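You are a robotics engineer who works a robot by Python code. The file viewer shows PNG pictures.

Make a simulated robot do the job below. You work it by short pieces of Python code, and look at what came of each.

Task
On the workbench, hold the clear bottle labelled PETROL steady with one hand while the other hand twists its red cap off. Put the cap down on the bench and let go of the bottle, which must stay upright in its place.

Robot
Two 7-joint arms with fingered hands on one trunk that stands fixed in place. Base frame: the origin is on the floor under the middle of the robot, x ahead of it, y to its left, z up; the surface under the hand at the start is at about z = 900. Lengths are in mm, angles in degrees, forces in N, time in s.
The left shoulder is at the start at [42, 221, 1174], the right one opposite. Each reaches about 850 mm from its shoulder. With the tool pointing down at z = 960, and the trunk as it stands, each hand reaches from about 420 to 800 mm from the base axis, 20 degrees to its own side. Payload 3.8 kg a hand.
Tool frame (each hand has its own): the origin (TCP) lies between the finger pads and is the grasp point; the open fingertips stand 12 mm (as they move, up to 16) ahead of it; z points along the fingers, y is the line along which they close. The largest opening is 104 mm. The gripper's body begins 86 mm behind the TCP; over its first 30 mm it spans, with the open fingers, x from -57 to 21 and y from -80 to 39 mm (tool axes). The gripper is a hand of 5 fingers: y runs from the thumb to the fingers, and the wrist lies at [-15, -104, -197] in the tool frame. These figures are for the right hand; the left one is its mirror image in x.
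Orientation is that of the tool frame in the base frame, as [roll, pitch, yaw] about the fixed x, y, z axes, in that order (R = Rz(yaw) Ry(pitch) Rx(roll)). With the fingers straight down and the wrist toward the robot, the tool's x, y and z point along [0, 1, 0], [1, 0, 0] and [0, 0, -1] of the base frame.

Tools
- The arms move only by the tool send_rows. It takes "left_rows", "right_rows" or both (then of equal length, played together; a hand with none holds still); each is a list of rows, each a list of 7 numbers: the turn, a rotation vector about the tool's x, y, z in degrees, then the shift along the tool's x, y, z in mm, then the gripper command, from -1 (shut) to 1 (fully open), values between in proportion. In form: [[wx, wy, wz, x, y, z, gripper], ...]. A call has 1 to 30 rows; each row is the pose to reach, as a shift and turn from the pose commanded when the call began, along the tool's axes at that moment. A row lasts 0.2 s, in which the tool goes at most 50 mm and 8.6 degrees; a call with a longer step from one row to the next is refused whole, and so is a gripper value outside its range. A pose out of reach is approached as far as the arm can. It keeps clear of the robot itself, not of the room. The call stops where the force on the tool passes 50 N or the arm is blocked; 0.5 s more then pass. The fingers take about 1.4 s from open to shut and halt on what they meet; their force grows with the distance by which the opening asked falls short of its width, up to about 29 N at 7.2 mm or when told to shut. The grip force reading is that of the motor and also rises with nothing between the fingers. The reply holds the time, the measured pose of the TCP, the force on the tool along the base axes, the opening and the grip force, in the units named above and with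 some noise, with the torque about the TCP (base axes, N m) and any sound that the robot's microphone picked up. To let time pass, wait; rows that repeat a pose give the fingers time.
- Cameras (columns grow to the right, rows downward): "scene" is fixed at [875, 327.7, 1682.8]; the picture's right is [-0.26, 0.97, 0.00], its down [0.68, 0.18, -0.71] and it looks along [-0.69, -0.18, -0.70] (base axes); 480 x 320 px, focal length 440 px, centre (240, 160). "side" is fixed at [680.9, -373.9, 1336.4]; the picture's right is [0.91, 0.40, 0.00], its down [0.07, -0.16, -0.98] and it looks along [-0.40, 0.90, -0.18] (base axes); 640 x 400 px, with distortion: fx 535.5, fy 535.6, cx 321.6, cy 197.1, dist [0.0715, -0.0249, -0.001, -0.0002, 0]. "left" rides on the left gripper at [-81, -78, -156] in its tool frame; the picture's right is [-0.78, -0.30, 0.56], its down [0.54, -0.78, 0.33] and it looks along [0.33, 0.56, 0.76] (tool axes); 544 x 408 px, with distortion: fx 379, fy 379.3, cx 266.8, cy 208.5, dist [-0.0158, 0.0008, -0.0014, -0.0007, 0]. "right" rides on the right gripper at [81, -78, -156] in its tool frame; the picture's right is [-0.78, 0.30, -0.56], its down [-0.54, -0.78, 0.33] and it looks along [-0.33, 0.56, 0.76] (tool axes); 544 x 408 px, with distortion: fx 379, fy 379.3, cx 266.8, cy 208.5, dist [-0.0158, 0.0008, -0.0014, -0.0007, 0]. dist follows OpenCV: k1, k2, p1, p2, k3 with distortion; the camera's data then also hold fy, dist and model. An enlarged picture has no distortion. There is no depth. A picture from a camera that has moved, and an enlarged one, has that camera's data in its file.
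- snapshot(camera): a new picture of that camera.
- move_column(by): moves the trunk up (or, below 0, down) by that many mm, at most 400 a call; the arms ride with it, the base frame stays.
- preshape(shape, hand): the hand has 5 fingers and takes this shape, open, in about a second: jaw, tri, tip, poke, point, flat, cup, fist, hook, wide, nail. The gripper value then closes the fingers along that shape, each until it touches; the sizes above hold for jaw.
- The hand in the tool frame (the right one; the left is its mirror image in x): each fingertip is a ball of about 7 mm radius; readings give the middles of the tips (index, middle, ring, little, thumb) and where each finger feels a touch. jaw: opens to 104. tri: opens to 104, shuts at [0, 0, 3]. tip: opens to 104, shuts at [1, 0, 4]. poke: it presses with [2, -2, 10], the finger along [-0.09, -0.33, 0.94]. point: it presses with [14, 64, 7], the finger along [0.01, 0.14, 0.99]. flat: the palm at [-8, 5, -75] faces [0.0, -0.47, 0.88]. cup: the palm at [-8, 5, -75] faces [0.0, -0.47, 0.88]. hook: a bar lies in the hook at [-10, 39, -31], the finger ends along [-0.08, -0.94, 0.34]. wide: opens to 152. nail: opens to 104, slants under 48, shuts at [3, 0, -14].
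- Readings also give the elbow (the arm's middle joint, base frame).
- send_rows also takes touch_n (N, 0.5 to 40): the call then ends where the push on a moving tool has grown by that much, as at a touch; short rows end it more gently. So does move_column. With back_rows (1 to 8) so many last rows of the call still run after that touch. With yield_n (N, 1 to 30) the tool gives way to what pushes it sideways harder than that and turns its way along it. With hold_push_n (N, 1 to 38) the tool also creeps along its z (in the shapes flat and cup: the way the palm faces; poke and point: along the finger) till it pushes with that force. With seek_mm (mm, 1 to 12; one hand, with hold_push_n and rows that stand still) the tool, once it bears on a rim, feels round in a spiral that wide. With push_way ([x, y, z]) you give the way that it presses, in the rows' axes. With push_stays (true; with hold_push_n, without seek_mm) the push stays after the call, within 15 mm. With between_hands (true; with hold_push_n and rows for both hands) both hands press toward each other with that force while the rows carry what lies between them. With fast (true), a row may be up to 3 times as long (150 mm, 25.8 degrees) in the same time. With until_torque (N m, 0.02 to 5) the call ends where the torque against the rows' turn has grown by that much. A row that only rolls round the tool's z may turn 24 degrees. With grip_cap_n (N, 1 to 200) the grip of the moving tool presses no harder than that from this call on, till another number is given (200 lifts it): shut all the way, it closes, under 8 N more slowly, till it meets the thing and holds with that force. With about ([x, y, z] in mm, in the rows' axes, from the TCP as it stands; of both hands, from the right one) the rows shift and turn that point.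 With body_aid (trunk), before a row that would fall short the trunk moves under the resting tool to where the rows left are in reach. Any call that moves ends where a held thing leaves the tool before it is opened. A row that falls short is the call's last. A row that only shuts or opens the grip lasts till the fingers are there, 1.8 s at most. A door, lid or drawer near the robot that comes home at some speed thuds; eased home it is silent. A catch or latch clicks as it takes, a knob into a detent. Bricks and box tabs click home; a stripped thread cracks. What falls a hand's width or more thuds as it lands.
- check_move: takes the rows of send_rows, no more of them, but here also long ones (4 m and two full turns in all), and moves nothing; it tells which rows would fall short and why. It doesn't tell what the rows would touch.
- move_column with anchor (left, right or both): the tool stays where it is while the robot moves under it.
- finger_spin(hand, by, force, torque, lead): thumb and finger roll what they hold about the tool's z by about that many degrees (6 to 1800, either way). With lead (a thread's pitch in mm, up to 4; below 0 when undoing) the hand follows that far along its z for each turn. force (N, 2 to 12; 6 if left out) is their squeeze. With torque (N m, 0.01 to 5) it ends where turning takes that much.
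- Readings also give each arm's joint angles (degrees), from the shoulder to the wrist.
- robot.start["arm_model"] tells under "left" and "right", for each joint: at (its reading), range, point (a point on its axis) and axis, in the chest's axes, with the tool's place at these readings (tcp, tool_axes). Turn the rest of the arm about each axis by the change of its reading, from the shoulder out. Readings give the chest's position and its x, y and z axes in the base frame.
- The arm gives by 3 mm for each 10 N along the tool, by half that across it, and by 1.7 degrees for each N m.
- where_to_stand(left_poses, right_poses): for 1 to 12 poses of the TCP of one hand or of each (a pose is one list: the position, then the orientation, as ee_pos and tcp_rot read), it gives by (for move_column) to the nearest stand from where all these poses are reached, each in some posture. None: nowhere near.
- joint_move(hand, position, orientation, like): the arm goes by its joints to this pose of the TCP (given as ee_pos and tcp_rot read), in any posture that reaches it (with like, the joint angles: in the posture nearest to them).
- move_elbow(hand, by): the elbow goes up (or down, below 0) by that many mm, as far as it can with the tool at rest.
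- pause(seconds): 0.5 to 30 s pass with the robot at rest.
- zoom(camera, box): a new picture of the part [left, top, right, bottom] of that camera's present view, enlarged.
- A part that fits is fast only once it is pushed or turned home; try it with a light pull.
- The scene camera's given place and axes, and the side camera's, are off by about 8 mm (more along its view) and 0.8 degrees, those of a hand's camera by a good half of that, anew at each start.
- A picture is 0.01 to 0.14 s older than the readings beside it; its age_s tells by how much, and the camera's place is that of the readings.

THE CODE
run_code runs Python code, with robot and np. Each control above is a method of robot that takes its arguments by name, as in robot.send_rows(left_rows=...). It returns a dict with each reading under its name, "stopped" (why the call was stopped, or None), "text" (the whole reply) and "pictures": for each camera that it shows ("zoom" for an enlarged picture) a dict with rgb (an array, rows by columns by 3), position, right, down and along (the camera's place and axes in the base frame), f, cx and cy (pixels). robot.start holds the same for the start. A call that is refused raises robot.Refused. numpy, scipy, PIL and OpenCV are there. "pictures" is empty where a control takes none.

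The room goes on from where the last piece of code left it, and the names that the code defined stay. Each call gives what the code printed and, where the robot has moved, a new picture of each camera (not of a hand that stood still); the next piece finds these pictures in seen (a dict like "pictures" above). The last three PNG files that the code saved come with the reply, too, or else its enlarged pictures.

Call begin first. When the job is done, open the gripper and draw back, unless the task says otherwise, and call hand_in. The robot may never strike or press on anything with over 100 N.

Request:
begin()

```text
The code runs in /workdir/runs/start0.
time: 0.0
left_ee_pos: [375.4, 428.1, 1294.6]
left_tcp_rot: [-180.0, -0.1, 90.0]
left_wrist_force: [0.0, -0.3, 0.5]
left_ft_torque: [-0.01, 0.01, 0.01]
left_opening: 103.5
left_grasp_force: 0.0
left_shape: jaw
left_fingertips: [[-6.2, 58.2, 3.1], [10.7, 58.2, 4.7], [28.4, 59.6, -0.2], [43.3, 57.1, -18.5], [-0.2, -59.4, 1.9]]
left_joint angles: [15.4, 101.3, 40.2, 98.6, 101.7, -99.8, 16.0]
left_elbow: [55.0, 503.9, 1250.5]
right_ee_pos: [510.8, 52.6, 1297.5]
right_tcp_rot: [-179.9, 0.0, 90.0]
right_wrist_force: [0.3, 0.4, -0.5]
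right_ft_torque: [-0.04, 0.03, 0.02]
right_opening: 103.6
right_grasp_force: 0.1
right_shape: jaw
right_fingertips: [[5.6, 57.9, 2.3], [-10.9, 59.0, 4.4], [-27.6, 59.4, 0.3], [-43.2, 57.5, -19.1], [0.1, -58.9, 1.6]]
right_joint angles: [130.6, 7.0, -79.0, 67.4, -96.7, 98.8, -120.4]
right_elbow: [283.0, -226.4, 1344.4]
trunk travel left (down, up): [-250.0, 206.0]
chest position: [2.8, 0.3, 1178.1]
chest axes: [[0.9936, 0.0, -0.113], [0.0, 1.0, -0.0001], [0.113, 0.0001, 0.9936]]
at 0 s; pictures: scene, right, left, side
```

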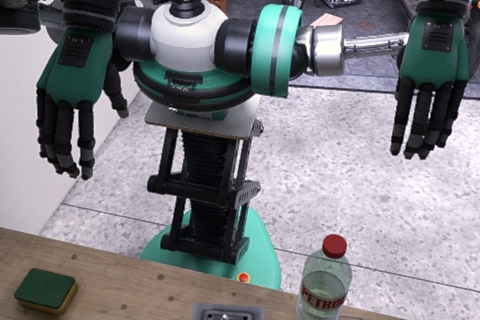

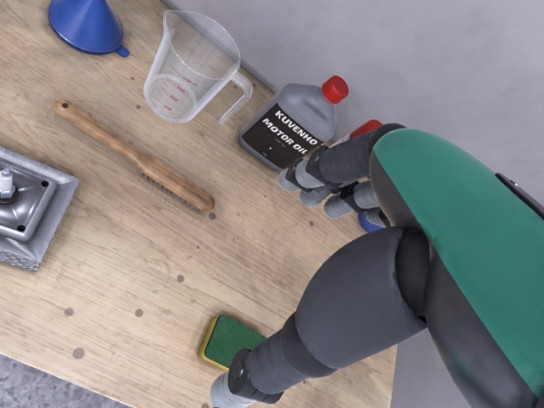

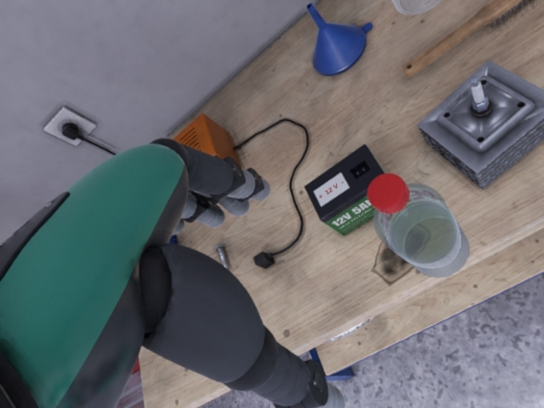

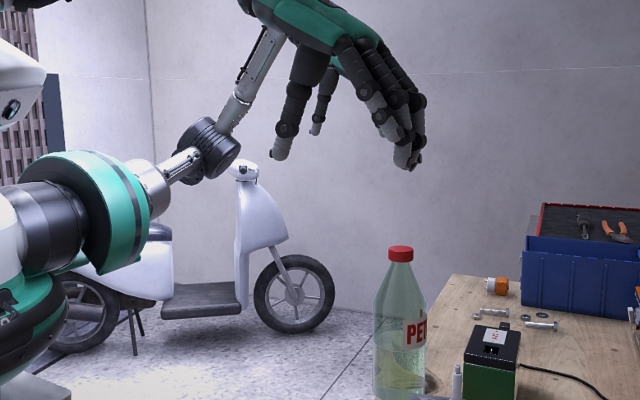

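```python
import json
print(robot.start.keys())
for k,v in robot.start['pictures'].items():
    print(k,{a:(b if a!='rgb' else b.shape) for a,b in v.items()})
print(robot.start['arm_model'])
r1=robot.zoom(camera='side',box=[330,230,490,400])
r2=robot.zoom(camera='scene',box=[270,220,390,320])
r3=robot.zoom(camera='left',box=[340,150,500,300])
for r in (r1,r2,r3):
    print({a:(b if a!='rgb' else b.shape) for a,b in r['pictures']['zoom'].items()})
```

```text
dict_keys(['stopped', 'text', 'time', 'left_ee_pos', 'left_tcp_rot', 'left_wrist_force', 'left_ft_torque', 'left_opening', 'left_grasp_force', 'left_shape', 'left_fingertips', 'left_joint angles', 'left_elbow', 'right_ee_pos', 'right_tcp_rot', 'right_wrist_force', 'right_ft_torque', 'right_opening', 'right_grasp_force', 'right_shape', 'right_fingertips', 'right_joint angles', 'right_elbow', 'trunk travel left (down, up)', 'chest position', 'chest axes', 'pictures', 'arm_model'])
scene {'position': array([ 875. ,  327.7, 1682.8]), 'right': array([-0.2587,  0.966 ,  0.    ]), 'down': array([ 0.6758,  0.181 , -0.7145]), 'along': array([-0.6902, -0.1848, -0.6996]), 'f': 439.6, 'cx': 240.0, 'cy': 160.0, 'age_s': 0.076, 'rgb': (320, 480, 3)}
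right {'position': array([ 432.7,  133.4, 1451.4]), 'right': array([ 0.2979, -0.7763,  0.5556]), 'down': array([-0.7768, -0.5354, -0.3317]), 'along': array([ 0.5549, -0.3327, -0.7625]), 'f': 379.0, 'cx': 266.8, 'cy': 208.5, 'fy': 379.3, 'dist': array([-0.0158,  0.0008, -0.0014, -0.0007,  0.    ]), 'model': 'radial', 'age_s': 0.018, 'rgb': (408, 544, 3)}
left {'position': array([ 294.7,  345.5, 1451. ]), 'right': array([-0.297 , -0.7757, -0.5567]), 'down': array([-0.7766,  0.5355, -0.3319]), 'along': array([ 0.5556,  0.3338, -0.7616]), 'f': 379.0, 'cx': 266.8, 'cy': 208.5, 'fy': 379.3, 'dist': array([-0.0158,  0.0008, -0.0014, -0.0007,  0.    ]), 'model': 'radial', 'age_s': 0.04, 'rgb': (408, 544, 3)}
side {'position': array([ 680.9, -373.9, 1336.4]), 'right': array([0.9146, 0.4043, 0.    ]), 'down': array([ 0.0715, -0.1617, -0.9842]), 'along': array([-0.3979,  0.9002, -0.1768]), 'f': 535.5, 'cx': 321.6, 'cy': 197.1, 'fy': 535.6, 'dist': array([ 0.0715, -0.0249, -0.001 , -0.0002,  0.    ]), 'model': 'radial', 'age_s': 0.047, 'rgb': (400, 640, 3)}
{'left': {'at': [15.4, 101.29, 40.19, 98.64, 101.75, -99.82, 16.02], 'range': [[-66.0, 170.0], [-23.0, 147.0], [-147.0, 147.0], [2.0, 144.0], [-164.0, 164.0], [-115.0, 115.0], [-172.0, 172.0]], 'point': [[39.7, 151.9, 0.3], [39.7, 220.9, 0.3], [35.2, 306.8, 16.8], [41.3, 503.6, 79.5], [102.1, 503.1, 170.0], [229.2, 442.3, 342.9], [267.0, 442.3, 303.0]], 'axis': [[0.0, -1.0, -0.0001], [0.9641, 0.0, 0.2657], [0.052, -0.9806, -0.1889], [0.8212, 0.1497, -0.5507], [-0.5697, 0.2724, -0.7754], [-0.2005, -0.961, -0.1903], [-0.6882, -0.0001, 0.7255]], 'slides': [False, False, False, False, False, False, False], 'tcp': [355.2, 427.4, 158.8], 'tool_axes': [[0.0003, 1.0, 0.0004], [0.9936, -0.0003, 0.113], [0.113, 0.0004, -0.9936]]}, 'right':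 {'at': [130.63, 7.0, -78.96, 67.39, -96.7, 98.77, -120.4], 'range': [[-66.0, 170.0], [-23.0, 147.0], [-147.0, 147.0], [2.0, 144.0], [-164.0, 164.0], [-115.0, 115.0], [-172.0, 172.0]], 'point': [[39.7, -152.2, 0.2], [39.7, -221.3, 0.2], [105.7, -231.9, 56.8], [258.6, -228.1, 195.6], [306.7, -153.0, 258.4], [364.3, 37.1, 359.9], [402.1, 37.1, 319.9]], 'axis': [[0.0, -1.0, -0.0001], [0.6514, 0.0001, -0.7587], [0.7531, -0.122, 0.6465], [-0.657, -0.1902, 0.7295], [0.2582, 0.8524, 0.4547], [-0.6267, 0.506, -0.5926], [0.6872, 0.0004, -0.7264]], 'slides': [False, False, False, False, False, False, False], 'tcp': [490.1, 52.2, 175.5], 'tool_axes': [[-0.0003, 1.0, 0.0003], [0.9937, 0.0003, 0.1117], [0.1117, 0.0004, -0.9937]]}}
{'position': array([ 680.9, -373.9, 1336.4]), 'right': array([0.9146, 0.4043, 0.    ]), 'down': array([ 0.0715, -0.1617, -0.9842]), 'along': array([-0.3979,  0.9002, -0.1768]), 'f': 1261.4, 'cx': 113.0, 'cy': -77.1, 'age_s': 0.047, 'rgb': (397, 640, 3)}
{'position': array([ 875. ,  327.7, 1682.8]), 'right': array([-0.2587,  0.966 ,  0.    ]), 'down': array([ 0.6758,  0.181 , -0.7145]), 'along': array([-0.6902, -0.1848, -0.6996]), 'f': 1406.7, 'cx': -48.0, 'cy': -192.0, 'age_s': 0.076, 'rgb': (320, 480, 3)}
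{'position': array([ 294.7,  345.5, 1451. ]), 'right': array([-0.297 , -0.7757, -0.5567]), 'down': array([-0.7766,  0.5355, -0.3319]), 'along': array([ 0.5556,  0.3338, -0.7616]), 'f': 1027.5, 'cx': -146.4, 'cy': 158.8, 'age_s': 0.04, 'rgb': (410, 544, 3)}
at 0 s; pictures: 002_zoom.png, 003_zoom.png, 004_zoom.png
```

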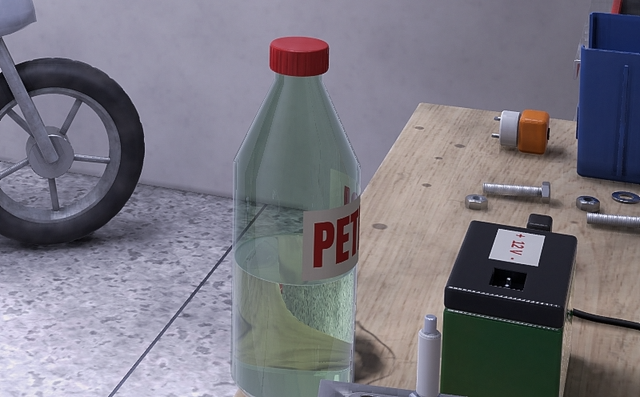

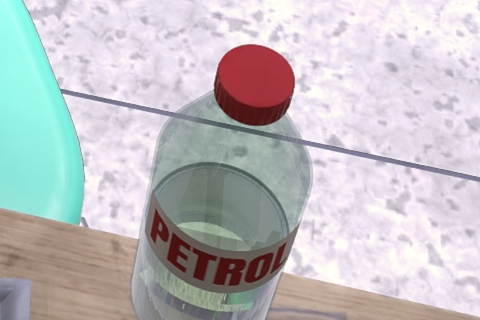

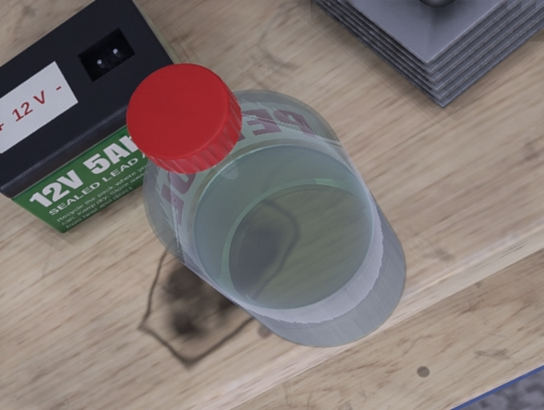

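```python
import cv2
from scipy.spatial.transform import Rotation as Rot
from PIL import Image
np.set_printoptions(precision=2,suppress=True,linewidth=150)
def ray(c,u,v):
    if 'dist' in c and c['dist'] is not None:
        K=np.array([[c['f'],0,c['cx']],[0,c.get('fy',c['f']),c['cy']],[0,0,1]])
        x,y=cv2.undistortPoints(np.array([[[u,v]]],float),K,np.array(c['dist'],float))[0,0]
    else:
        x=(u-c['cx'])/c['f'];y=(v-c['cy'])/c['f']
    d=np.array(c['right'])*x+np.array(c['down'])*y+np.array(c['along'])
    return np.array(c['position'],float),d/np.linalg.norm(d)
def tri(*rs):
    A=np.zeros((3,3));b=np.zeros(3)
    for p,d in rs:
        M=np.eye(3)-np.outer(d,d);A+=M;b+=M@p
    X=np.linalg.solve(A,b)
    return X,[round(float(np.linalg.norm(np.cross(X-p,d))),1) for p,d in rs]
def onz(c,u,v,z):
    p,d=ray(c,u,v);return p+d*(z-p[2])/d[2]
def proj(c,X):
    X=np.atleast_2d(X)-np.array(c['position'])
    P=np.stack([X@c['right'],X@c['down'],X@c['along']],1)
    K=np.array([[c['f'],0,c['cx']],[0,c.get('fy',c['f']),c['cy']],[0,0,1]])
    d=np.array(c['dist'],float) if 'dist' in c else np.zeros(5)
    return cv2.projectPoints(P,np.zeros(3),np.zeros(3),K,d)[0][:,0]
zs,zc,zl=[r['pictures']['zoom'] for r in (r1,r2,r3)]
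S=robot.start['pictures']
cap,e=tri(ray(zs,299.5,43.5),ray(zc,255,77),ray(zl,178,112));print(cap,e)
print(tri(ray(zs,299.5,43.5),ray(zl,178,112)),tri(ray(zc,255,77),ray(zl,178,112)))
for c,w in((zs,59),(zc,79),(zl,101)):
    print('cap dia',w/c['f']*((cap-c['position'])@c['along']))
dep=(cap-zs['position'])@zs['along']
print('body',125/zs['f']*(dep+25))
# heights on axis
for z in range(880,1180,20):
    print(z,proj(zs,[cap[0],cap[1],z]),proj(zl,[cap[0],cap[1],z]))
# spark plug top
print('plug',tri(ray(zs,430,317),ray(S['left'],477,85)))
print('funnel spout',tri(ray(S['left'],369,26),ray(S['right'],125,53)))
print('brush end',tri(ray(S['left'],410,66),ray(S['right'],64,105)))
for nm,u,v in [('bat',305,186),('bat',365,145),('bat',386,177),('bat',323,220)]:
    print(nm,onz(S['left'],u,v,1000))
for u,v in [(417,125),(489,60),(483,190),(544,95)]:
    print('head',onz(S['left'],u,v,950))
for u,v in [(544,225),(330,340),(210,400)]:
    print('edge',onz(S['left'],u,v,900))
print('sponge',onz(S['right'],230,340,925))
```

```text
[ 472.44  367.73 1126.06] [7.8, 6.7, 2.3]
(array([ 476.26,  369.92, 1121.1 ]), [3.5, 3.5]) (array([ 467.53,  366.94, 1130.35]), [1.0, 1.0])
cap dia 36.845812477057386
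cap dia 37.06210903670614
cap dia 34.762411985092236
body 80.54056808442628
880 [[278.69 399.93]] [[324.27 279.18]]
900 [[279.4  371.97]] [[316.15 269.69]]
920 [[280.11 343.77]] [[307.54 259.64]]
940 [[280.83 315.33]] [[298.4  248.97]]
960 [[281.56 286.64]] [[288.69 237.63]]
980 [[282.29 257.71]] [[278.33 225.54]]
1000 [[283.03 228.51]] [[267.28 212.63]]
1020 [[283.77 199.07]] [[255.45 198.82]]
1040 [[284.52 169.36]] [[242.76 184.  ]]
1060 [[285.28 139.39]] [[229.12 168.07]]
1080 [[286.05 109.16]] [[214.4  150.89]]
1100 [[286.82  78.65]] [[198.48 132.3 ]]
1120 [[287.6   47.88]] [[181.22 112.14]]
1140 [[288.39  16.82]] [[162.41  90.18]]
1160 [[289.18 -14.52]] [[141.86  66.19]]
plug (array([ 584.01,  226.12, 1027.36]), [5.7, 5.7])
funnel spout (array([929.08, 248.16, 898.23]), [7.0, 7.0])
brush end (array([743.25, 250.41, 943.53]), [6.9, 6.9])
bat [ 617.8  472.  1000. ]
bat [ 617.44  368.18 1000.  ]
bat [ 555.78  367.74 1000.  ]
bat [ 552.29  469.54 1000.  ]
head [629.92 294.39 950.  ]
head [652.64 170.38 950.  ]
head [493.61 280.82 950.  ]
head [560.86 158.3  950.  ]
edge [434.54 245.58 900.  ]
edge [428.43 567.14 900.  ]
edge [428.6  815.91 900.  ]
sponge [ 577.12 -117.07  925.  ]
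at 0 s; pictures: none, as the robot has not moved
```

```python
last=dict(robot.start)
def R_of(rpy): return Rot.from_euler('xyz',rpy,degrees=True).as_matrix()
def rpy_of(R): return Rot.from_matrix(R).as_euler('xyz',degrees=True)
def Rz(a): return Rot.from_euler('z',a,degrees=True).as_matrix()
def pose(h,r=None):
    r=r or last
    return np.array(r[h+'_ee_pos'],float),R_of(r[h+'_tcp_rot'])
def Rside(az):
    z=np.array([np.cos(np.radians(az)),np.sin(np.radians(az)),0]);x=np.array([0,0,1.]);y=np.cross(z,x)
    return np.stack([x,y,z],1)
def Rdown(a): return Rz(a)@np.array([[0,1,0],[1,0,0],[0,0,-1.]])
AM=robot.start['arm_model']
def fk(h,q,r=None):
    r=r or last
    m=AM[h];T=np.eye(4);pts=[]
    for i in range(7):
        p=np.array(m['point'][i]);a=np.array(m['axis'][i]);a=a/np.linalg.norm(a)
        pts.append(T[:3,:3]@p+T[:3,3])
        Ri=Rot.from_rotvec(a*np.radians(q[i]-m['at'][i])).as_matrix()
        Ti=np.eye(4);Ti[:3,:3]=Ri;Ti[:3,3]=p-Ri@p
        T=T@Ti
    C=np.array(r['chest axes']).T;c0=np.array(r['chest position'])
    P=C@(T[:3,:3]@np.array(m['tcp'])+T[:3,3])+c0
    R=C@T[:3,:3]@np.array(m['tool_axes']).T
    return P,R,[C@p+c0 for p in pts]
from scipy.optimize import least_squares
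def ik(h,P,R,q0,w=0.02,dz=0):
    rg=np.array(AM[h]['range'],float);q0=np.clip(np.array(q0,float),rg[:,0]+1,rg[:,1]-1)
    def f(q):
        p,r,_=fk(h,q)
        return np.r_[p+[0,0,dz]-P,np.degrees(Rot.from_matrix(r@R.T).as_rotvec())*4,w*(q-q0)]
    s=least_squares(f,q0,bounds=(rg[:,0],rg[:,1]))
    return s.x,np.linalg.norm(s.fun[:6])
rng=np.random.default_rng(0)
for az in (60,75,90):
    print('az',az,rpy_of(Rside(az)))
    for t in range(6):
        rg=np.array(AM['right']['range']);q,e=ik('right',np.array([472,368,1020.]),Rside(az),rng.uniform(rg[:,0],rg[:,1]))
        if e<2: print(q,round(e,1),'elbow',fk('right',q)[2][3])
for a in range(-120,121,30):
    q,e=ik('left',np.array([472,368,1117.]),Rdown(a),last['left_joint angles'])
    print(a,q,round(e,1),fk('left',q)[2][3])
print(robot.where_to_stand(left_poses=[[472,368,1117,*rpy_of(Rdown(a))] for a in (-45,0,45)],right_poses=[[472,368,1020,*rpy_of(Rside(75))]])['text'])
```

```text
solution.py:74: UserWarning: Gimbal lock detected. Setting third angle to zero since it is not possible to uniquely determine all angles.
az 60 [-120.  -90.    0.]
[ 61.83 -23.   -90.32  65.71 145.09  65.9    1.04] 1.4 elbow [ 253.83  -79.67 1027.48]
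az 75 [-105.  -90.    0.]
[  71.02  -14.35  -95.68   72.53  -28.84  -51.72 -172.  ] 0.0 elbow [ 289.88 -120.08 1052.78]
[ 32.77 -23.   -58.49  72.5  129.85  29.41 -31.64] 0.1 elbow [170.83 -83.71 948.5 ]
az 90 [-90. -90.   0.]
[ 31.56 -23.   -47.88  72.14   4.79 -15.37  89.82] 0.1 elbow [170.56 -86.73 946.54]
[ 31.56 -23.   -47.87  72.15   4.82 -15.37  89.78] 0.1 elbow [170.55 -86.73 946.53]
[ 31.54 -23.   -47.86  72.16   4.91 -15.37  89.66] 0.1 elbow [170.47 -86.74 946.49]
-120 [ -50.82  125.83   60.56   61.51  142.53 -111.33 -107.45] 0.0 [ 211.57  442.95 1265.32]
-90 [-39.66 115.78  52.21  74.54 143.07 -92.79 -81.3 ] 0.0 [ 161.57  474.08 1263.43]
-60 [-23.47 106.11  41.35  89.77 132.25 -75.88 -50.51] 0.0 [ 111.32  496.41 1249.29]
-30 [ -7.21  98.65  31.22 103.82 109.91 -68.28 -11.67] 0.0 [  80.84  507.67 1225.32]
0 [ -2.25  98.22  28.5  113.76  88.23 -71.68  29.07] 0.0 [  76.42  508.28 1225.03]
30 [ -7.5  108.28  30.79 116.91  79.46 -80.    66.49] 0.0 [  92.53  493.8  1270.63]
60 [-14.99 122.38  33.25 112.24  83.93 -90.47  97.6 ] 0.0 [ 127.55  459.2  1323.16]
90 [-20.69 136.49  31.32 101.24  97.68 -98.44 121.75] 0.0 [ 166.33  411.13 1360.27]
120 [ -26.68  147.     27.24   86.72  114.54 -105.47  140.88] 0.0 [ 202.32  368.92 1370.77]
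by: -100.0
at 0 s; pictures: scene, side
```

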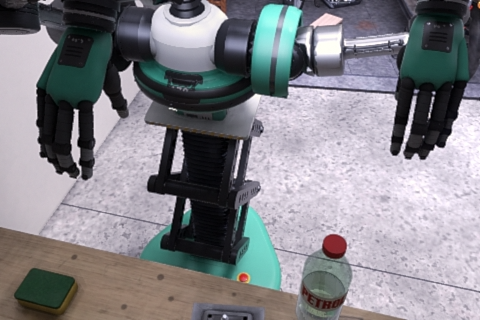

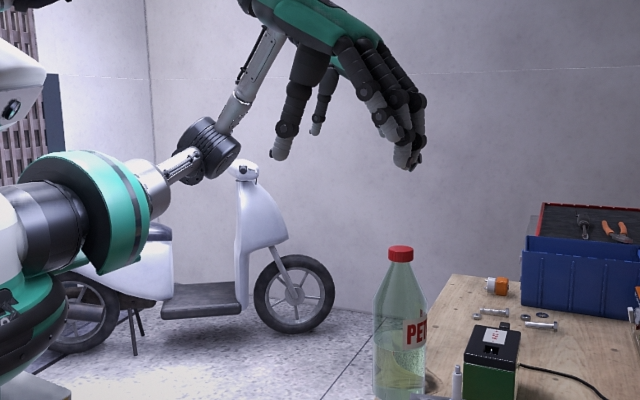

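```python
import warnings;warnings.filterwarnings('ignore')
for az in (45,60,70,80,90,100):
    R=Rside(az);P=np.array([472,368,1020.])+R[:,2]*10
    print('right side',az,robot.where_to_stand(right_poses=[[*P,*rpy_of(R)],[*(P-R[:,2]*90),*rpy_of(R)]])['text'])
for a in (0,30,60,90,120):
    print('right top',a,robot.where_to_stand(right_poses=[[472,368,1117,*rpy_of(Rdown(a))]])['text'])
for dz in (0,-50,-100,-150):
  for az in (70,80,90):
    q,e=ik('right',np.array([472,368,1020.]),Rside(az),[70,-10,-90,70,-20,-40,170],dz=dz)
    q2,e2=ik('right',np.array([472,368,1020.]),Rside(az),[70,-10,-90,70,150,40,-10],dz=dz)
    print(dz,az,q2,round(e2,1),fk('right',q2)[2][3]+[0,0,dz])
```

```text
right side 45 by: None
right side 60 by: None
right side 70 by: -200.0
right side 80 by: -100.0
right side 90 by: -100.0
right side 100 by: -200.0
right top 0 by: None
right top 30 by: None
right top 60 by: None
right top 90 by: None
right top 120 by: None
0 70 [ 61.53 -16.85 -87.76  70.93 144.69  53.95  -0.57] 0.0 [ 265.02 -108.09 1019.62]
0 80 [ 63.32 -11.88 -86.81  73.2  145.92  41.19   0.2 ] 0.0 [ 277.35 -131.99 1022.29]
0 90 [ 64.05  -8.8  -84.5   72.14 145.47  26.49   0.99] 0.0 [ 283.6  -147.21 1023.95]
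-50 70 [ 65.4  -16.66 -84.17  75.74 151.38  56.28  -7.27] 0.0 [ 276.22 -109.11  986.37]
-50 80 [ 68.14 -11.43 -84.29  77.92 155.16  43.9   -6.62] 0.0 [ 290.49 -134.3   993.38]
-50 90 [ 71.23  -7.85 -84.77  76.9  157.74  30.11  -4.7 ] 0.0 [ 301.45 -151.95 1004.64]
-100 70 [ 69.84 -17.18 -80.53  78.78 157.88  58.62 -12.8 ] 0.0 [ 286.13 -106.87  956.98]
-100 80 [ 73.44 -11.57 -81.57  80.91 163.61  46.53 -11.87] 0.0 [ 301.86 -133.78  968.22]
-100 90 [  94.33   -8.05 -100.14   79.49  164.     35.98   18.59] 3.9 [ 326.93 -151.25 1058.  ]
-150 70 [ 74.57 -18.27 -76.52  80.18 164.    60.72 -17.67] 0.0 [ 293.76 -102.16  930.14]
-150 80 [ 55.24 -21.06 -59.38  82.28 164.    44.   -45.9 ] 0.1 [250.26 -92.32 861.57]
-150 90 [ 118.99  -12.96 -117.36   79.47  164.     36.03   51.32] 16.6 [ 304.88 -129.87 1118.06]
at 0 s; pictures: scene, side
```

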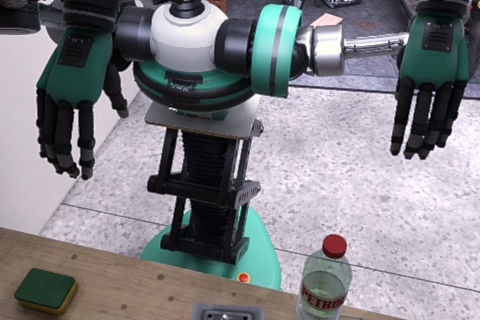

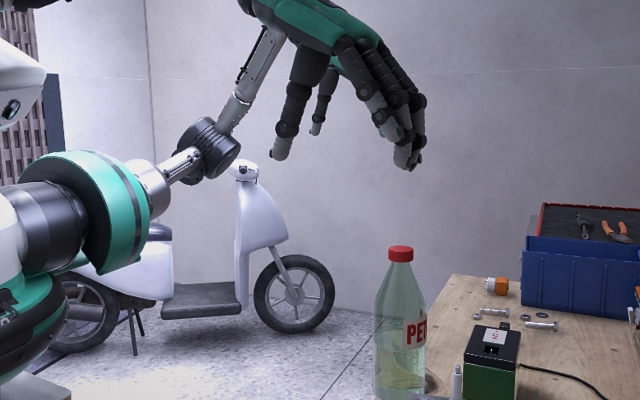

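```python
cmd={h:pose(h) for h in ('left','right')}
grip={'left':1.0,'right':1.0}
def show(r,hs=('left','right')):
    print('t',r.get('time'),'stopped',r['stopped'])
    for h in hs:
        if h+'_ee_pos' in r:
            print(' ',h,r[h+'_ee_pos'],r[h+'_tcp_rot'],'F',r[h+'_wrist_force'],'T',r[h+'_ft_torque'],'open',r[h+'_opening'],'gf',r[h+'_grasp_force'],'q',r.get(h+'_joint angles'))
def upd(r):
    last.update({k:v for k,v in r.items() if k not in('pictures',)})
    return r
def mkrows(h,P,R,g=None,step=25,astep=6,n=None,start=None):
    P0,R0=start or cmd[h]
    g=grip[h] if g is None else g
    d=R0.T@(np.array(P,float)-P0);w=np.degrees(Rot.from_matrix(R0.T@R).as_rotvec())
    n=n or max(1,int(np.ceil(max(np.linalg.norm(d)/step,np.linalg.norm(w)/astep))))
    return [[*map(float,w*i/n),*map(float,d*i/n),float(g)] for i in range(1,n+1)]
def goto(h,P,R=None,g=None,step=25,astep=6,quiet=False,**kw):
    R=cmd[h][1] if R is None else R
    rows=mkrows(h,P,R,g,step,astep)
    assert len(rows)<=30,len(rows)
    r=upd(robot.send_rows(**{h+'_rows':rows},**kw))
    if g is not None: grip[h]=g
    Pm,Rm=pose(h)
    err=np.linalg.norm(Pm-P);ae=np.degrees(np.linalg.norm(Rot.from_matrix(Rm.T@R).as_rotvec()))
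    if r['stopped'] or err>6 or ae>3:
        cmd[h]=(Pm,Rm);print('!! short',err,ae,r['stopped'])
    else: cmd[h]=(np.array(P,float),R)
    if not quiet: show(r,(h,))
    return r
def snap(c): return robot.snapshot(camera=c)['pictures'][c]
def save(c,name,scale=1):
    im=Image.fromarray(np.asarray(c['rgb']).astype(np.uint8))
    if scale!=1: im=im.resize((im.width*scale,im.height*scale),Image.LANCZOS)
    im.save(name)
V={}
r=goto('left',[472,368,1260],Rdown(0));print(r['text'])
V['a0']=snap('left');save(V['a0'],'a0.png')
r=goto('left',[472,368,1260],Rdown(-70))
V['am70']=snap('left');save(V['am70'],'am70.png')
```

```text
t 1.7 stopped None
  left [468.5, 368.0, 1260.7] [-180.0, -0.1, 90.0] F [-0.8, 0.5, -0.1] T [0.01, -0.01, -0.02] open 103.6 gf 0.1 q [-1.2, 115.7, 38.2, 96.2, 107.2, -79.2, 21.7]
time: 1.7
left_ee_pos: [468.5, 368.0, 1260.7]
left_tcp_rot: [-180.0, -0.1, 90.0]
left_wrist_force: [-0.8, 0.5, -0.1]
left_ft_torque: [0.01, -0.01, -0.02]
left_opening: 103.6
left_grasp_force: 0.1
left_shape: jaw
left_fingertips: [[-6.2, 58.2, 3.1], [10.7, 58.2, 4.7], [28.4, 59.6, -0.2], [43.3, 57.1, -18.5], [-0.2, -59.4, 1.9]]
left_joint angles: [-1.2, 115.7, 38.2, 96.2, 107.2, -79.2, 21.7]
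left_elbow: [84.7, 478.4, 1311.7]
right_ee_pos: [509.9, 53.7, 1297.2]
right_tcp_rot: [-179.9, 0.0, 90.0]
right_wrist_force: [-0.4, 0.8, -0.4]
right_ft_torque: [0.0, 0.02, 0.02]
right_opening: 103.6
right_grasp_force: 0.1
right_shape: jaw
right_fingertips: [[5.6, 57.9, 2.3], [-10.9, 59.0, 4.4], [-27.6, 59.4, 0.3], [-43.2, 57.5, -19.1], [0.1, -58.9, 1.6]]
right_joint angles: [130.7, 7.0, -78.9, 67.4, -96.7, 98.8, -120.4]
right_elbow: [283.0, -226.4, 1344.4]
left joints allow a turn about the tool's z of: [100.0, -100.0]
trunk travel left (down, up): [-250.0, 206.0]
chest position: [2.5, 0.5, 1178.1]
chest axes: [[0.9936, 0.0, -0.1126], [0.0, 1.0, -0.0004], [0.1126, 0.0004, 0.9936]]
t 4.8 stopped None
  left [469.7, 366.7, 1260.7] [179.8, -0.2, 20.0] F [0.0, 0.6, 0.2] T [0.01, -0.02, 0.01] open 103.6 gf 0.0 q [-25.6, 122.6, 52.5, 65.3, 144.3, -96.6, -58.3]
at 5 s; pictures: scene, left, side, a0.png, am70.png
```

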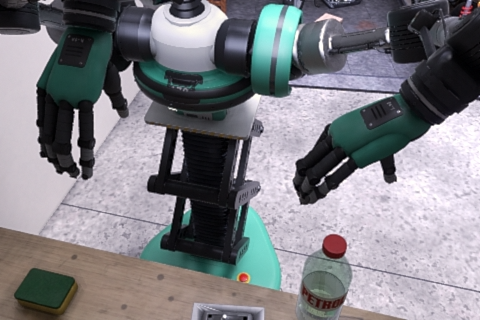

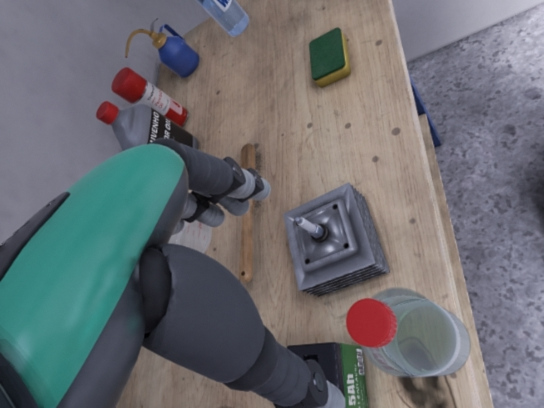

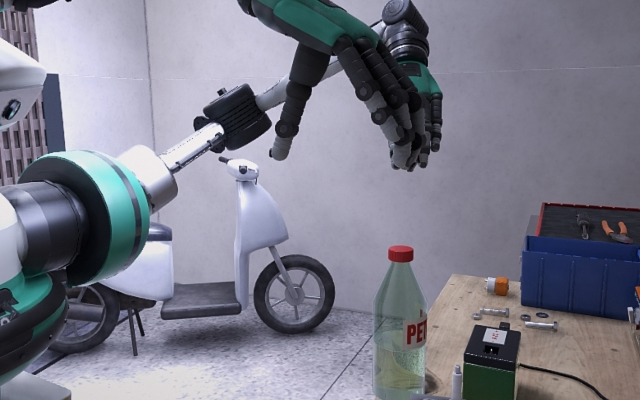

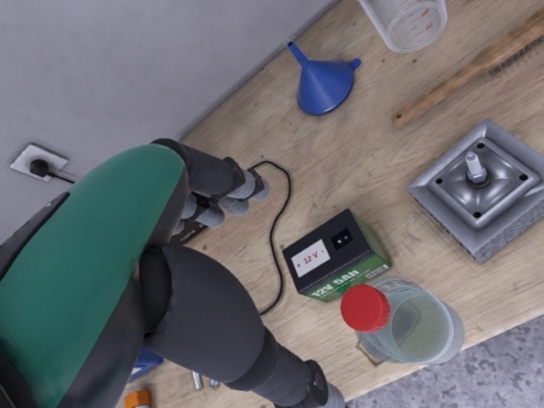

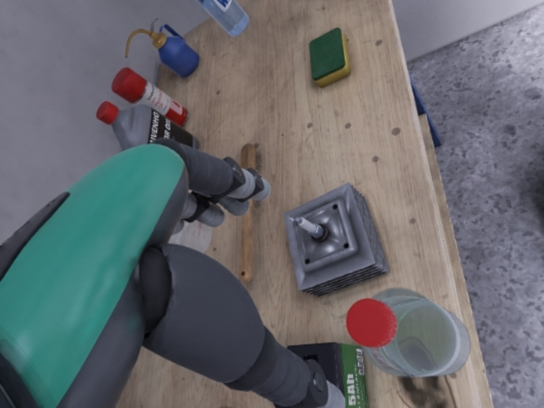

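```python
def zoomc(cam,box): return robot.zoom(camera=cam,box=box)['pictures']['zoom']
Z={}
Z['am70']=zoomc('left',[330,265,490,385]);save(Z['am70'],'z1.png')
r=goto('left',[472,368,1260],Rdown(0))
Z['a0']=zoomc('left',[320,260,480,380]);save(Z['a0'],'z2.png')
V['a0']=snap('left')
r=goto('left',[472,368,1260],Rdown(55))
V['a55']=snap('left')
Z['a55']=zoomc('left',[320,260,480,380]);save(Z['a55'],'z3.png')
```

```text
t 7.6 stopped None
  left [470.6, 368.3, 1259.6] [-179.9, 0.4, 90.1] F [0.3, -0.2, 0.9] T [0.04, -0.01, -0.01] open 103.6 gf 0.1 q [-1.1, 116.0, 38.1, 95.6, 107.7, -79.1, 21.5]
t 10.2 stopped None
  left [470.5, 368.3, 1259.6] [-180.0, 0.2, 144.7] F [1.0, -0.4, 0.2] T [0.01, 0.01, -0.03] open 103.6 gf 0.0 q [-2.0, 135.7, 30.7, 95.7, 101.0, -91.4, 77.4]
at 10 s; pictures: scene, left, side, z1.png, z2.png, z3.png
```

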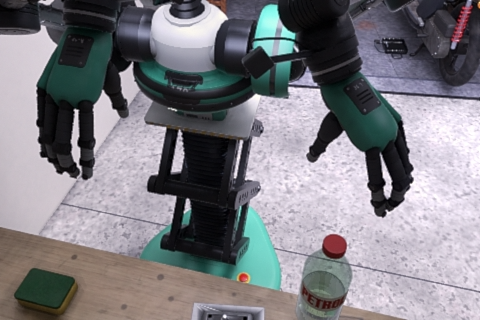

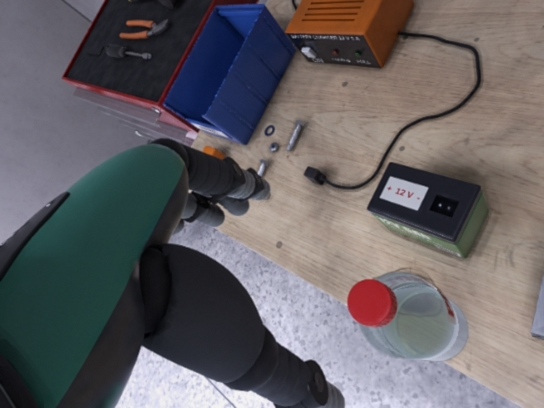

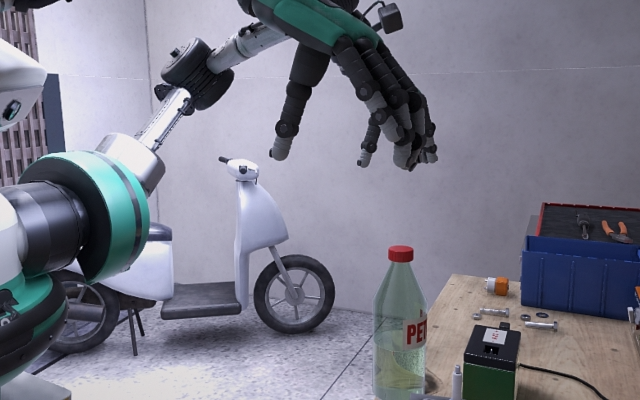

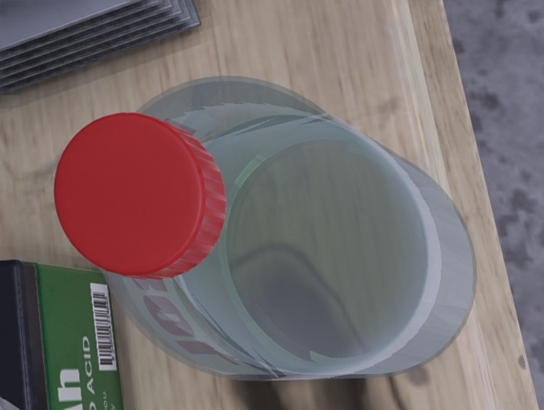

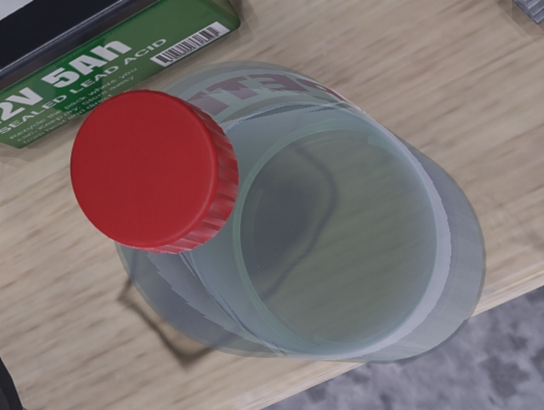

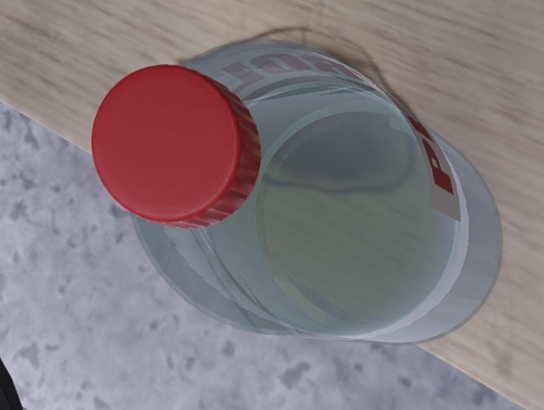

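```python
print(tri(ray(Z['am70'],129,190),ray(Z['a0'],144,169),ray(Z['a55'],166,143),ray(zl,178,112)))
# bundle
def adj(c,d):
    B=np.stack([c['right'],c['down'],c['along']],1)
    c2=dict(c);c2['position']=np.array(c['position'])+B@d[:3]
    B2=B@Rot.from_rotvec(np.radians(d[3:])).as_matrix()
    c2['right'],c2['down'],c2['along']=B2.T
    return c2
obs=[('cap','left',Z['am70'],129,190),('cap','left',Z['a0'],144,169),('cap','left',Z['a55'],166,143),('cap','left',zl,178,112),('cap','side',zs,299.5,43.5),('cap','scene',zc,255,77),
('plug','left',V['am70'],297,220),('plug','left',V['a0'],471,156),('plug','left',S['left'],477,85),('plug','side',zs,430,317),
('b1','left',V['a0'],349,209),('b1','left',V['a55'],482,186),('b1','left',S['left'],365,145),('b1','side',zs,563,311),
('b2','left',V['a55'],454,240),('b2','side',zs,445,288),('b2','left',V['am70'],336,343),
('b3','left',V['a0'],283,250),('b3','left',V['a55'],389,163),('b3','left',S['left'],305,186),('b3','side',zs,577,237),
('h1','left',V['a0'],408,187),('h1','left',S['left'],417,125),('h1','left',V['am70'],298,289),
('h2','left',V['a0'],487,120),('h2','left',S['left'],489,60),('h2','left',V['am70'],284,213),
('br','left',V['a0'],399,116),('br','left',S['left'],409,66),('br','left',V['am70'],244,272),('br','right',S['right'],65,105),
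]
def bundle(obs):
    names=sorted({o[0] for o in obs});cams=['left','right','side','scene']
    X0=[tri(*[ray(o[2],o[3],o[4]) for o in obs if o[0]==n])[0] for n in names]
    sig={'left':[3,3,3,.3,.3,.3],'right':[3,3,3,.3,.3,.3],'side':[5,5,8,.5,.5,.5],'scene':[5,5,8,.5,.5,.5]}
    def f(x):
        D={c:x[6*i:6*i+6] for i,c in enumerate(cams)};X=x[24:].reshape(-1,3);res=[]
        for n,cn,c,u,v in obs:
            res+=list((proj(adj(c,D[cn]),X[names.index(n)])[0]-[u,v])/(c['f']/379*1.0))
        for c in cams: res+=list(D[c]/sig[c])
        return np.array(res)
    s=least_squares(f,np.r_[np.zeros(24),np.ravel(X0)],loss='soft_l1')
    return {c:s.x[6*i:6*i+6] for i,c in enumerate(cams)},dict(zip(names,s.x[24:].reshape(-1,3))),s.fun[:2*len(obs)].reshape(-1,2)
D,X,res=bundle(obs)
print(D);print(X)
for o,r_ in zip(obs,res): print(o[0],o[1],r_)
```

```text
(array([ 475.11,  370.92, 1113.75]), [2.8, 0.4, 1.9, 2.2])
{'left': array([-2.04, -0.06, -2.06, -0.15, -0.44,  0.13]), 'right': array([-0.96,  3.75,  0.13, -0.33, -0.08, -0.16]), 'side': array([-0.96,  1.16, -3.98, -0.04, -0.25,  0.01]), 'scene': array([ 1.56,  3.98, -2.58, -0.6 ,  0.21,  0.04])}
{'b1': array([640.91, 374.35, 971.84]), 'b2': array([571.75, 375.38, 972.27]), 'b3': array([639.04, 486.09, 974.02]), 'br': array([749.39, 252.18, 931.97]), 'cap': array([ 473.95,  373.1 , 1120.68]), 'h1': array([637.23, 297.3 , 943.41]), 'h2': array([654.11, 175.72, 950.67]), 'plug': array([ 586.07,  227.92, 1025.93])}
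cap left [ 0.08 -0.17]
cap left [ 0.74 -0.51]
cap left [-0.32 -0.44]
cap left [-0.14  0.58]
cap side [-0.24 -0.53]
cap scene [0.11 0.23]
plug left [ 0.57 -0.69]
plug left [0.16 1.07]
plug left [-2.31 -3.28]
plug side [0.07 0.37]
b1 left [0.04 0.22]
b1 left [-0.4 -0. ]
b1 left [ 0.26 -0.69]
b1 side [0.14 0.21]
b2 left [-0.29  0.5 ]
b2 side [0.4  0.18]
b2 left [-0.39 -0.08]
b3 left [-0.18  1.37]
b3 left [ 2.09 -0.97]
b3 left [-0.01  0.21]
b3 side [-0.56 -0.3 ]
h1 left [-0.22  0.45]
h1 left [ 0.82 -1.04]
h1 left [-0.01  0.63]
h2 left [0.57 0.43]
h2 left [-0.15  0.05]
h2 left [-1.07  0.14]
br left [0.35 0.59]
br left [ 0.12 -0.37]
br left [-2.18  0.46]
br right [-0.15  0.39]
at 10 s; pictures: none, as the robot has not moved
```

```python
CAP=X['cap'].copy()
r=goto('left',[450,470,1340],Rdown(-10))
r=upd(robot.move_column(by=-100));print(r['text'])
cmd={h:pose(h) for h in ('left','right')}
for az in (78,82,86):
  for (y,z) in ((-150,1130),(-150,1015),(10,1015)):
    R=Rside(az);P=np.array([CAP[0],CAP[1],z])+R[:,2]*y
    for q0 in ([70,-10,-90,70,150,40,-10],[70,-10,-90,70,-20,-40,-170],[70,-10,-90,70,-20,-40,170]):
        q,e=ik('right',P,R,q0,w=0.005)
        print(az,y,z,q,round(e,1),fk('right',q)[2][3])
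```

```text
t 12.7 stopped None
  left [448.7, 468.4, 1340.2] [180.0, 0.2, 79.8] F [-0.7, 0.1, -0.2] T [0.01, 0.03, 0.02] open 103.6 gf 0.0 q [-4.1, 120.7, 42.3, 65.7, 118.5, -90.7, -10.4]
time: 14.5
left_ee_pos: [446.2, 470.4, 1242.9]
left_tcp_rot: [179.8, 0.0, 79.9]
left_wrist_force: [-0.4, 0.4, 0.6]
left_ft_torque: [-0.01, -0.03, -0.01]
left_opening: 103.6
left_grasp_force: 0.1
left_shape: jaw
left_fingertips: [[-6.2, 58.2, 3.1], [10.7, 58.2, 4.7], [28.4, 59.6, -0.2], [43.3, 57.1, -18.5], [-0.2, -59.4, 1.9]]
left_joint angles: [10.5, 117.1, 41.9, 70.5, 116.0, -95.2, -8.0]
left_elbow: [110.4, 472.2, 1212.3]
right_ee_pos: [508.9, 52.7, 1198.7]
right_tcp_rot: [179.8, -0.1, 90.1]
right_wrist_force: [-0.1, 0.3, 0.0]
right_ft_torque: [0.02, -0.03, 0.02]
right_opening: 103.6
right_grasp_force: 0.1
right_shape: jaw
right_fingertips: [[5.6, 57.9, 2.3], [-10.9, 59.0, 4.4], [-27.6, 59.4, 0.3], [-43.2, 57.5, -19.1], [0.1, -58.9, 1.6]]
right_joint angles: [139.0, 8.7, -75.3, 73.6, -96.1, 103.1, -116.1]
right_elbow: [314.8, -234.4, 1239.7]
trunk travel left (down, up): [-150.0, 306.0]
chest position: [37.8, 0.2, 1073.4]
chest axes: [[0.9707, 0.0001, -0.2403], [-0.0001, 1.0, 0.0], [0.2403, 0.0, 0.9707]]
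78 -150 1130 [ 37.05 -23.   -49.03 120.88 164.    63.99 -79.24] 11.3 [196.49 -86.43 832.55]
78 -150 1130 [ 121.12   15.    -93.06  120.89   11.56  -63.71 -172.  ] 0.0 [ 353.58 -268.12 1148.38]
78 -150 1130 [ 86.92   9.74 -69.57 120.88   3.85 -67.92 154.8 ] 0.0 [ 359.18 -243.18  988.58]
78 -150 1015 [ 71.39  13.59 -78.39 120.39 164.    59.96 -20.57] 0.0 [ 324.73 -261.51  912.89]
78 -150 1015 [ 101.2    14.17  -99.4   120.42  -10.63  -66.14 -172.  ] 0.0 [ 366.14 -264.26 1045.63]
78 -150 1015 [ 74.5   14.16 -80.55 120.41 -15.58 -60.73 162.51] 0.0 [ 331.72 -264.23  925.83]
78 10 1015 [ 76.3  -16.04 -79.81  82.07 160.48  52.45 -16.01] 0.0 [ 320.45 -112.43  942.47]
78 10 1015 [  99.66  -15.46  -97.37   82.1    -7.54  -57.27 -172.  ] 0.0 [ 349.   -114.93 1040.15]
78 10 1015 [ 77.9  -15.76 -80.99  82.1  -18.75 -52.93 165.64] 0.0 [ 323.92 -113.63  948.57]
82 -150 1130 [ 36.35 -23.   -48.56 119.87 164.    61.49 -79.41] 28.9 [193.87 -86.58 831.13]
82 -150 1130 [ 120.72   17.94  -93.89  119.49   10.12  -55.42 -172.  ] 0.0 [ 351.59 -282.97 1145.25]
82 -150 1130 [ 89.84  13.82 -70.67 119.49   7.97 -59.79 156.25] 0.0 [ 360.33 -263.74 1003.1 ]
82 -150 1015 [ 78.43  17.4  -83.04 118.65 164.    53.43 -11.83] 6.3 [ 337.48 -280.4   943.74]
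82 -150 1015 [ 100.46   17.38  -98.56  119.03  -11.85  -57.6  -172.  ] 0.0 [ 363.06 -280.36 1042.51]
82 -150 1015 [ 76.97  17.21 -80.57 119.02 -12.57 -53.23 163.9 ] 0.0 [ 335.03 -279.58  938.19]
82 10 1015 [ 78.11 -13.89 -80.35  82.7  163.22  47.7  -15.56] 0.0 [ 327.52 -122.66  948.3 ]
82 10 1015 [  99.21  -13.37  -96.86   82.73   -8.76  -51.86 -172.  ] 0.0 [ 352.49 -124.94 1037.96]
82 10 1015 [ 79.18 -13.71 -81.17  82.72 -16.41 -47.99 165.65] 0.0 [ 329.73 -123.46  952.5 ]
86 -150 1130 [ 170.     -3.51 -136.45  115.78  164.     44.53   87.48] 18.4 [ 213.48 -182.81 1320.74]
86 -150 1130 [ 120.14   20.23  -94.52  117.34    8.66  -47.06 -172.  ] 0.0 [ 349.91 -294.38 1141.35]
86 -150 1130 [ 93.28  17.32 -72.67 117.33  11.6  -51.23 157.81] 0.0 [ 360.3  -281.08 1019.86]
86 -150 1015 [ 116.94   15.5  -112.33  116.55  164.     52.52   29.17] 3.8 [ 360.19 -272.73 1118.35]
86 -150 1015 [  99.5    19.9   -97.4   116.88  -13.01  -48.93 -172.  ] 0.0 [ 359.85 -292.89 1038.49]
86 -150 1015 [ 79.62  19.65 -81.04 116.87 -10.02 -45.5  165.38] 0.0 [ 337.98 -291.74  951.21]
86 10 1015 [ 65.38 -15.76 -69.27  82.85 164.    39.19 -34.44] 0.0 [ 296.96 -115.14  901.95]
86 10 1015 [  98.66  -11.52  -96.24   82.88  -10.02  -46.19 -172.  ] 0.0 [ 355.2  -133.95 1035.34]
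86 10 1015 [ 80.68 -11.86 -81.55  82.88 -14.07 -42.84 165.89] 0.0 [ 335.26 -132.44  957.84]
at 14 s; pictures: scene, right, left, side
```

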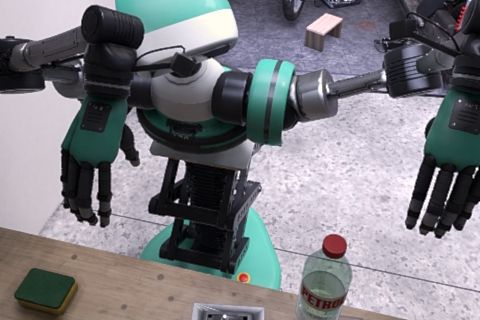

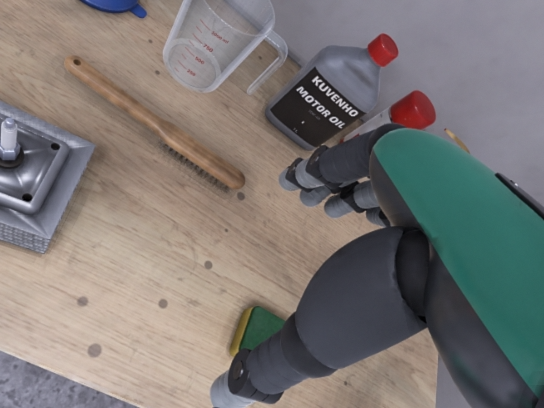

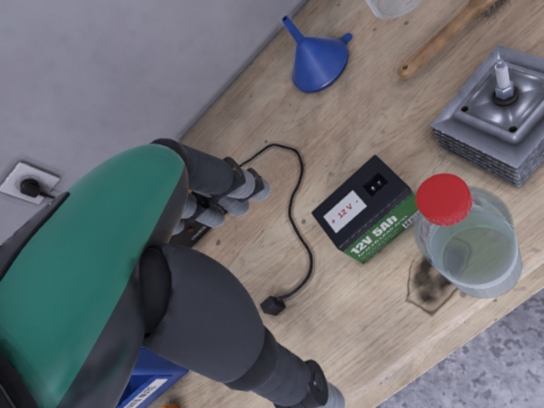

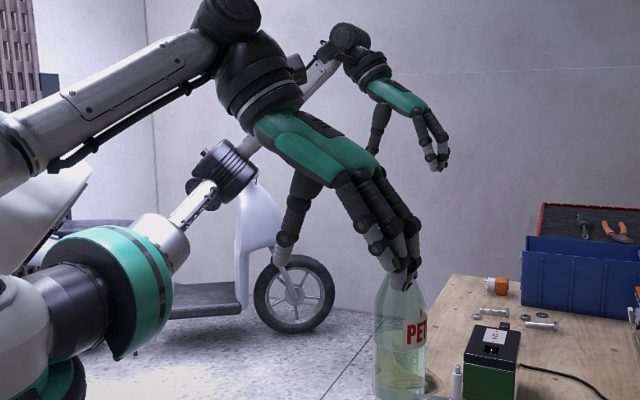

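```python
AZ=82;Rr=Rside(AZ)
qc=np.array(last['right_joint angles'])
for P in ([500,130,1160],[520,100,1180]):
  for q0 in ([135,15,-105,120,20,-55,-155],[135,15,-105,120,-155,55,25]):
    q,e=ik('right',np.array(P,float),Rr,q0,w=0.005);print(P,q,e,fk('right',q)[2][3])
    for s in np.linspace(0,1,6):
        p,R,pts=fk('right',qc+(q-qc)*s);print('   ',p,R[:,2],'wrist',pts[5])
for y in (-150,-80,10):
  for q0 in ([120,0,-110,100,0,-55,-155],[135,0,-120,100,-160,55,35]):
    q,e=ik('right',np.array([CAP[0],CAP[1],1015])+Rr[:,2]*y,Rr,q0,w=0.005);print(y,q,e,fk('right',q)[2][3])
```

```text
[500, 130, 1160] [ 137.86   35.27 -107.52  123.26    9.52  -37.71 -160.76] 0.0003080534145020698 [ 292.62 -366.64 1199.01]
    [ 506.59   52.97 1199.96] [ 0.  0. -1.] wrist [ 401.59   37.58 1396.92]
    [ 458.14  135.87 1163.61] [-0.15  0.23 -0.96] wrist [ 402.     30.28 1352.7 ]
    [ 395.89  191.78 1162.68] [-0.37  0.48 -0.79] wrist [ 401.87   17.46 1302.8 ]
    [ 374.4   213.91 1192.27] [-0.48  0.74 -0.47] wrist [ 398.13   -1.03 1249.69]
    [ 419.99  196.76 1207.95] [-0.31  0.94 -0.12] wrist [ 387.93  -24.35 1196.1 ]
    [ 500.  130. 1160.] [0.14 0.99 0.  ] wrist [ 369.14  -50.86 1144.98]
[500, 130, 1160] [ 121.67   37.54  -92.22  123.25 -164.     40.37    0.69] 0.002181690183933453 [ 314.4  -375.56 1139.19]
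    [ 506.59   52.97 1199.96] [ 0.  0. -1.] wrist [ 401.59   37.58 1396.92]
    [ 566.06   61.39 1195.43] [ 0.28  0.25 -0.92] wrist [ 409.02   23.75 1350.28]
    [ 598.9    74.09 1197.8 ] [ 0.49  0.49 -0.72] wrist [ 410.92    7.97 1299.52]
    [ 598.02   92.86 1196.82] [ 0.52  0.72 -0.46] wrist [ 405.63   -9.87 1246.7 ]
    [ 563.32  113.85 1184.79] [ 0.39  0.9  -0.21] wrist [ 391.9   -29.6  1194.29]
    [ 500.  130. 1160.] [0.14 0.99 0.  ] wrist [ 369.09  -50.81 1145.  ]
[520, 100, 1180] [ 140.3    40.23 -108.7   121.21   12.16  -30.5  -163.43] 0.0003823226252873534 [ 276.03 -388.28 1199.51]
    [ 506.59   52.97 1199.96] [ 0.  0. -1.] wrist [ 401.59   37.58 1396.92]
    [ 462.71  123.81 1167.15] [-0.15  0.22 -0.96] wrist [ 405.65   21.89 1357.97]
    [ 408.22  172.31 1168.57] [-0.36  0.47 -0.8 ] wrist [ 409.53    1.54 1313.12]
    [ 392.24  190.32 1200.41] [-0.46  0.74 -0.49] wrist [ 409.97  -23.32 1264.44]
    [ 439.46  169.32 1221.11] [-0.29  0.95 -0.14] wrist [ 403.94  -51.47 1214.21]
    [ 520.  100. 1180.] [0.14 0.99 0.  ] wrist [ 389.14  -80.86 1164.98]
[520, 100, 1180] [ 134.45   41.47 -102.81  121.21 -164.     31.5     8.76] 0.0006289219081608344 [ 284.61 -392.84 1179.39]
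    [ 506.59   52.97 1199.96] [ 0.  0. -1.] wrist [ 401.59   37.58 1396.92]
    [ 573.12   54.9  1210.76] [ 0.33  0.26 -0.91] wrist [ 408.15   18.95 1357.55]
    [ 609.84   59.85 1227.36] [ 0.55  0.5  -0.66] wrist [ 412.65   -2.66 1312.59]
    [ 610.61   72.06 1233.18] [ 0.57  0.72 -0.39] wrist [ 412.46  -27.16 1263.96]
    [ 578.32   87.96 1217.53] [ 0.41  0.9  -0.16] wrist [ 405.18  -53.68 1213.9 ]
    [ 520.  100. 1180.] [0.14 0.99 0.  ] wrist [ 389.09  -80.8  1164.99]
-150 [ 119.89   12.01 -113.01  119.03   -9.62  -60.93 -151.8 ] 0.0002063430218806755 [ 359.59 -255.19 1133.27]
-150 [ 168.64  -23.   -131.5   119.82 -164.     63.14   77.95] 30.696059486682532 [ 205.04  -86.56 1290.99]
-80 [ 117.97   -0.61 -110.55  104.98   -5.63  -59.2  -152.7 ] 0.00010008947757558755 [ 361.85 -190.24 1125.02]
-80 [ 156.6   -23.   -127.98  105.62 -164.     57.96   64.68] 22.427468339199322 [ 248.15  -85.49 1259.65]
10 [ 115.09  -16.93 -109.09   82.73   -1.8   -53.17 -154.25] 0.0002369499571575121 [ 344.3  -109.26 1107.32]
10 [ 134.82  -23.   -117.82   84.61 -164.     50.95   37.72] 23.197406444008674 [ 305.25  -82.88 1185.18]
at 14 s; pictures: none, as the robot has not moved
```

```python
P=np.array([500,130,1160.])
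r=upd(robot.joint_move(hand='right',position=list(P),orientation=[AZ-180,-90,0],like=[137.9,35.3,-107.5,123.3,9.5,-37.7,-160.8]))
print(r['text'])
print(pose('right')[1],Rr)
cmd['right']=pose('right')
```

```text
time: 18.1
left_ee_pos: [448.7, 470.1, 1241.5]
left_tcp_rot: [179.9, 0.0, 79.9]
left_wrist_force: [0.1, 0.6, -0.9]
left_ft_torque: [-0.02, -0.01, 0.04]
left_opening: 103.6
left_grasp_force: 0.0
left_shape: jaw
left_fingertips: [[-6.2, 58.2, 3.1], [10.7, 58.2, 4.7], [28.4, 59.6, -0.2], [43.3, 57.1, -18.5], [-0.2, -59.4, 1.9]]
left_joint angles: [10.3, 117.2, 41.8, 70.4, 116.1, -95.1, -8.1]
left_elbow: [110.4, 473.2, 1212.6]
right_ee_pos: [501.6, 129.3, 1158.7]
right_tcp_rot: [-17.8, -90.0, -80.3]
right_wrist_force: [0.0, -0.3, -0.8]
right_ft_torque: [-0.01, 0.01, 0.0]
right_opening: 103.6
right_grasp_force: 0.0
right_shape: jaw
right_fingertips: [[5.6, 57.9, 2.3], [-10.9, 59.0, 4.4], [-27.6, 59.4, 0.3], [-43.2, 57.5, -19.1], [0.1, -58.9, 1.6]]
right_joint angles: [139.0, 35.1, -108.3, 123.7, 9.2, -37.9, -159.6]
right_elbow: [294.0, -367.0, 1202.4]
trunk travel left (down, up): [-150.0, 306.0]
chest position: [40.7, 0.2, 1072.4]
chest axes: [[0.9704, 0.0, -0.2416], [0.0, 1.0, -0.0001], [0.2416, 0.0001, 0.9704]]
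[[ 0.    0.99  0.14]
 [-0.   -0.14  0.99]
 [ 1.   -0.    0.  ]] [[ 0.    0.99  0.14]
 [ 0.   -0.14  0.99]
 [ 1.    0.    0.  ]]
at 18 s; pictures: scene, right, side
```

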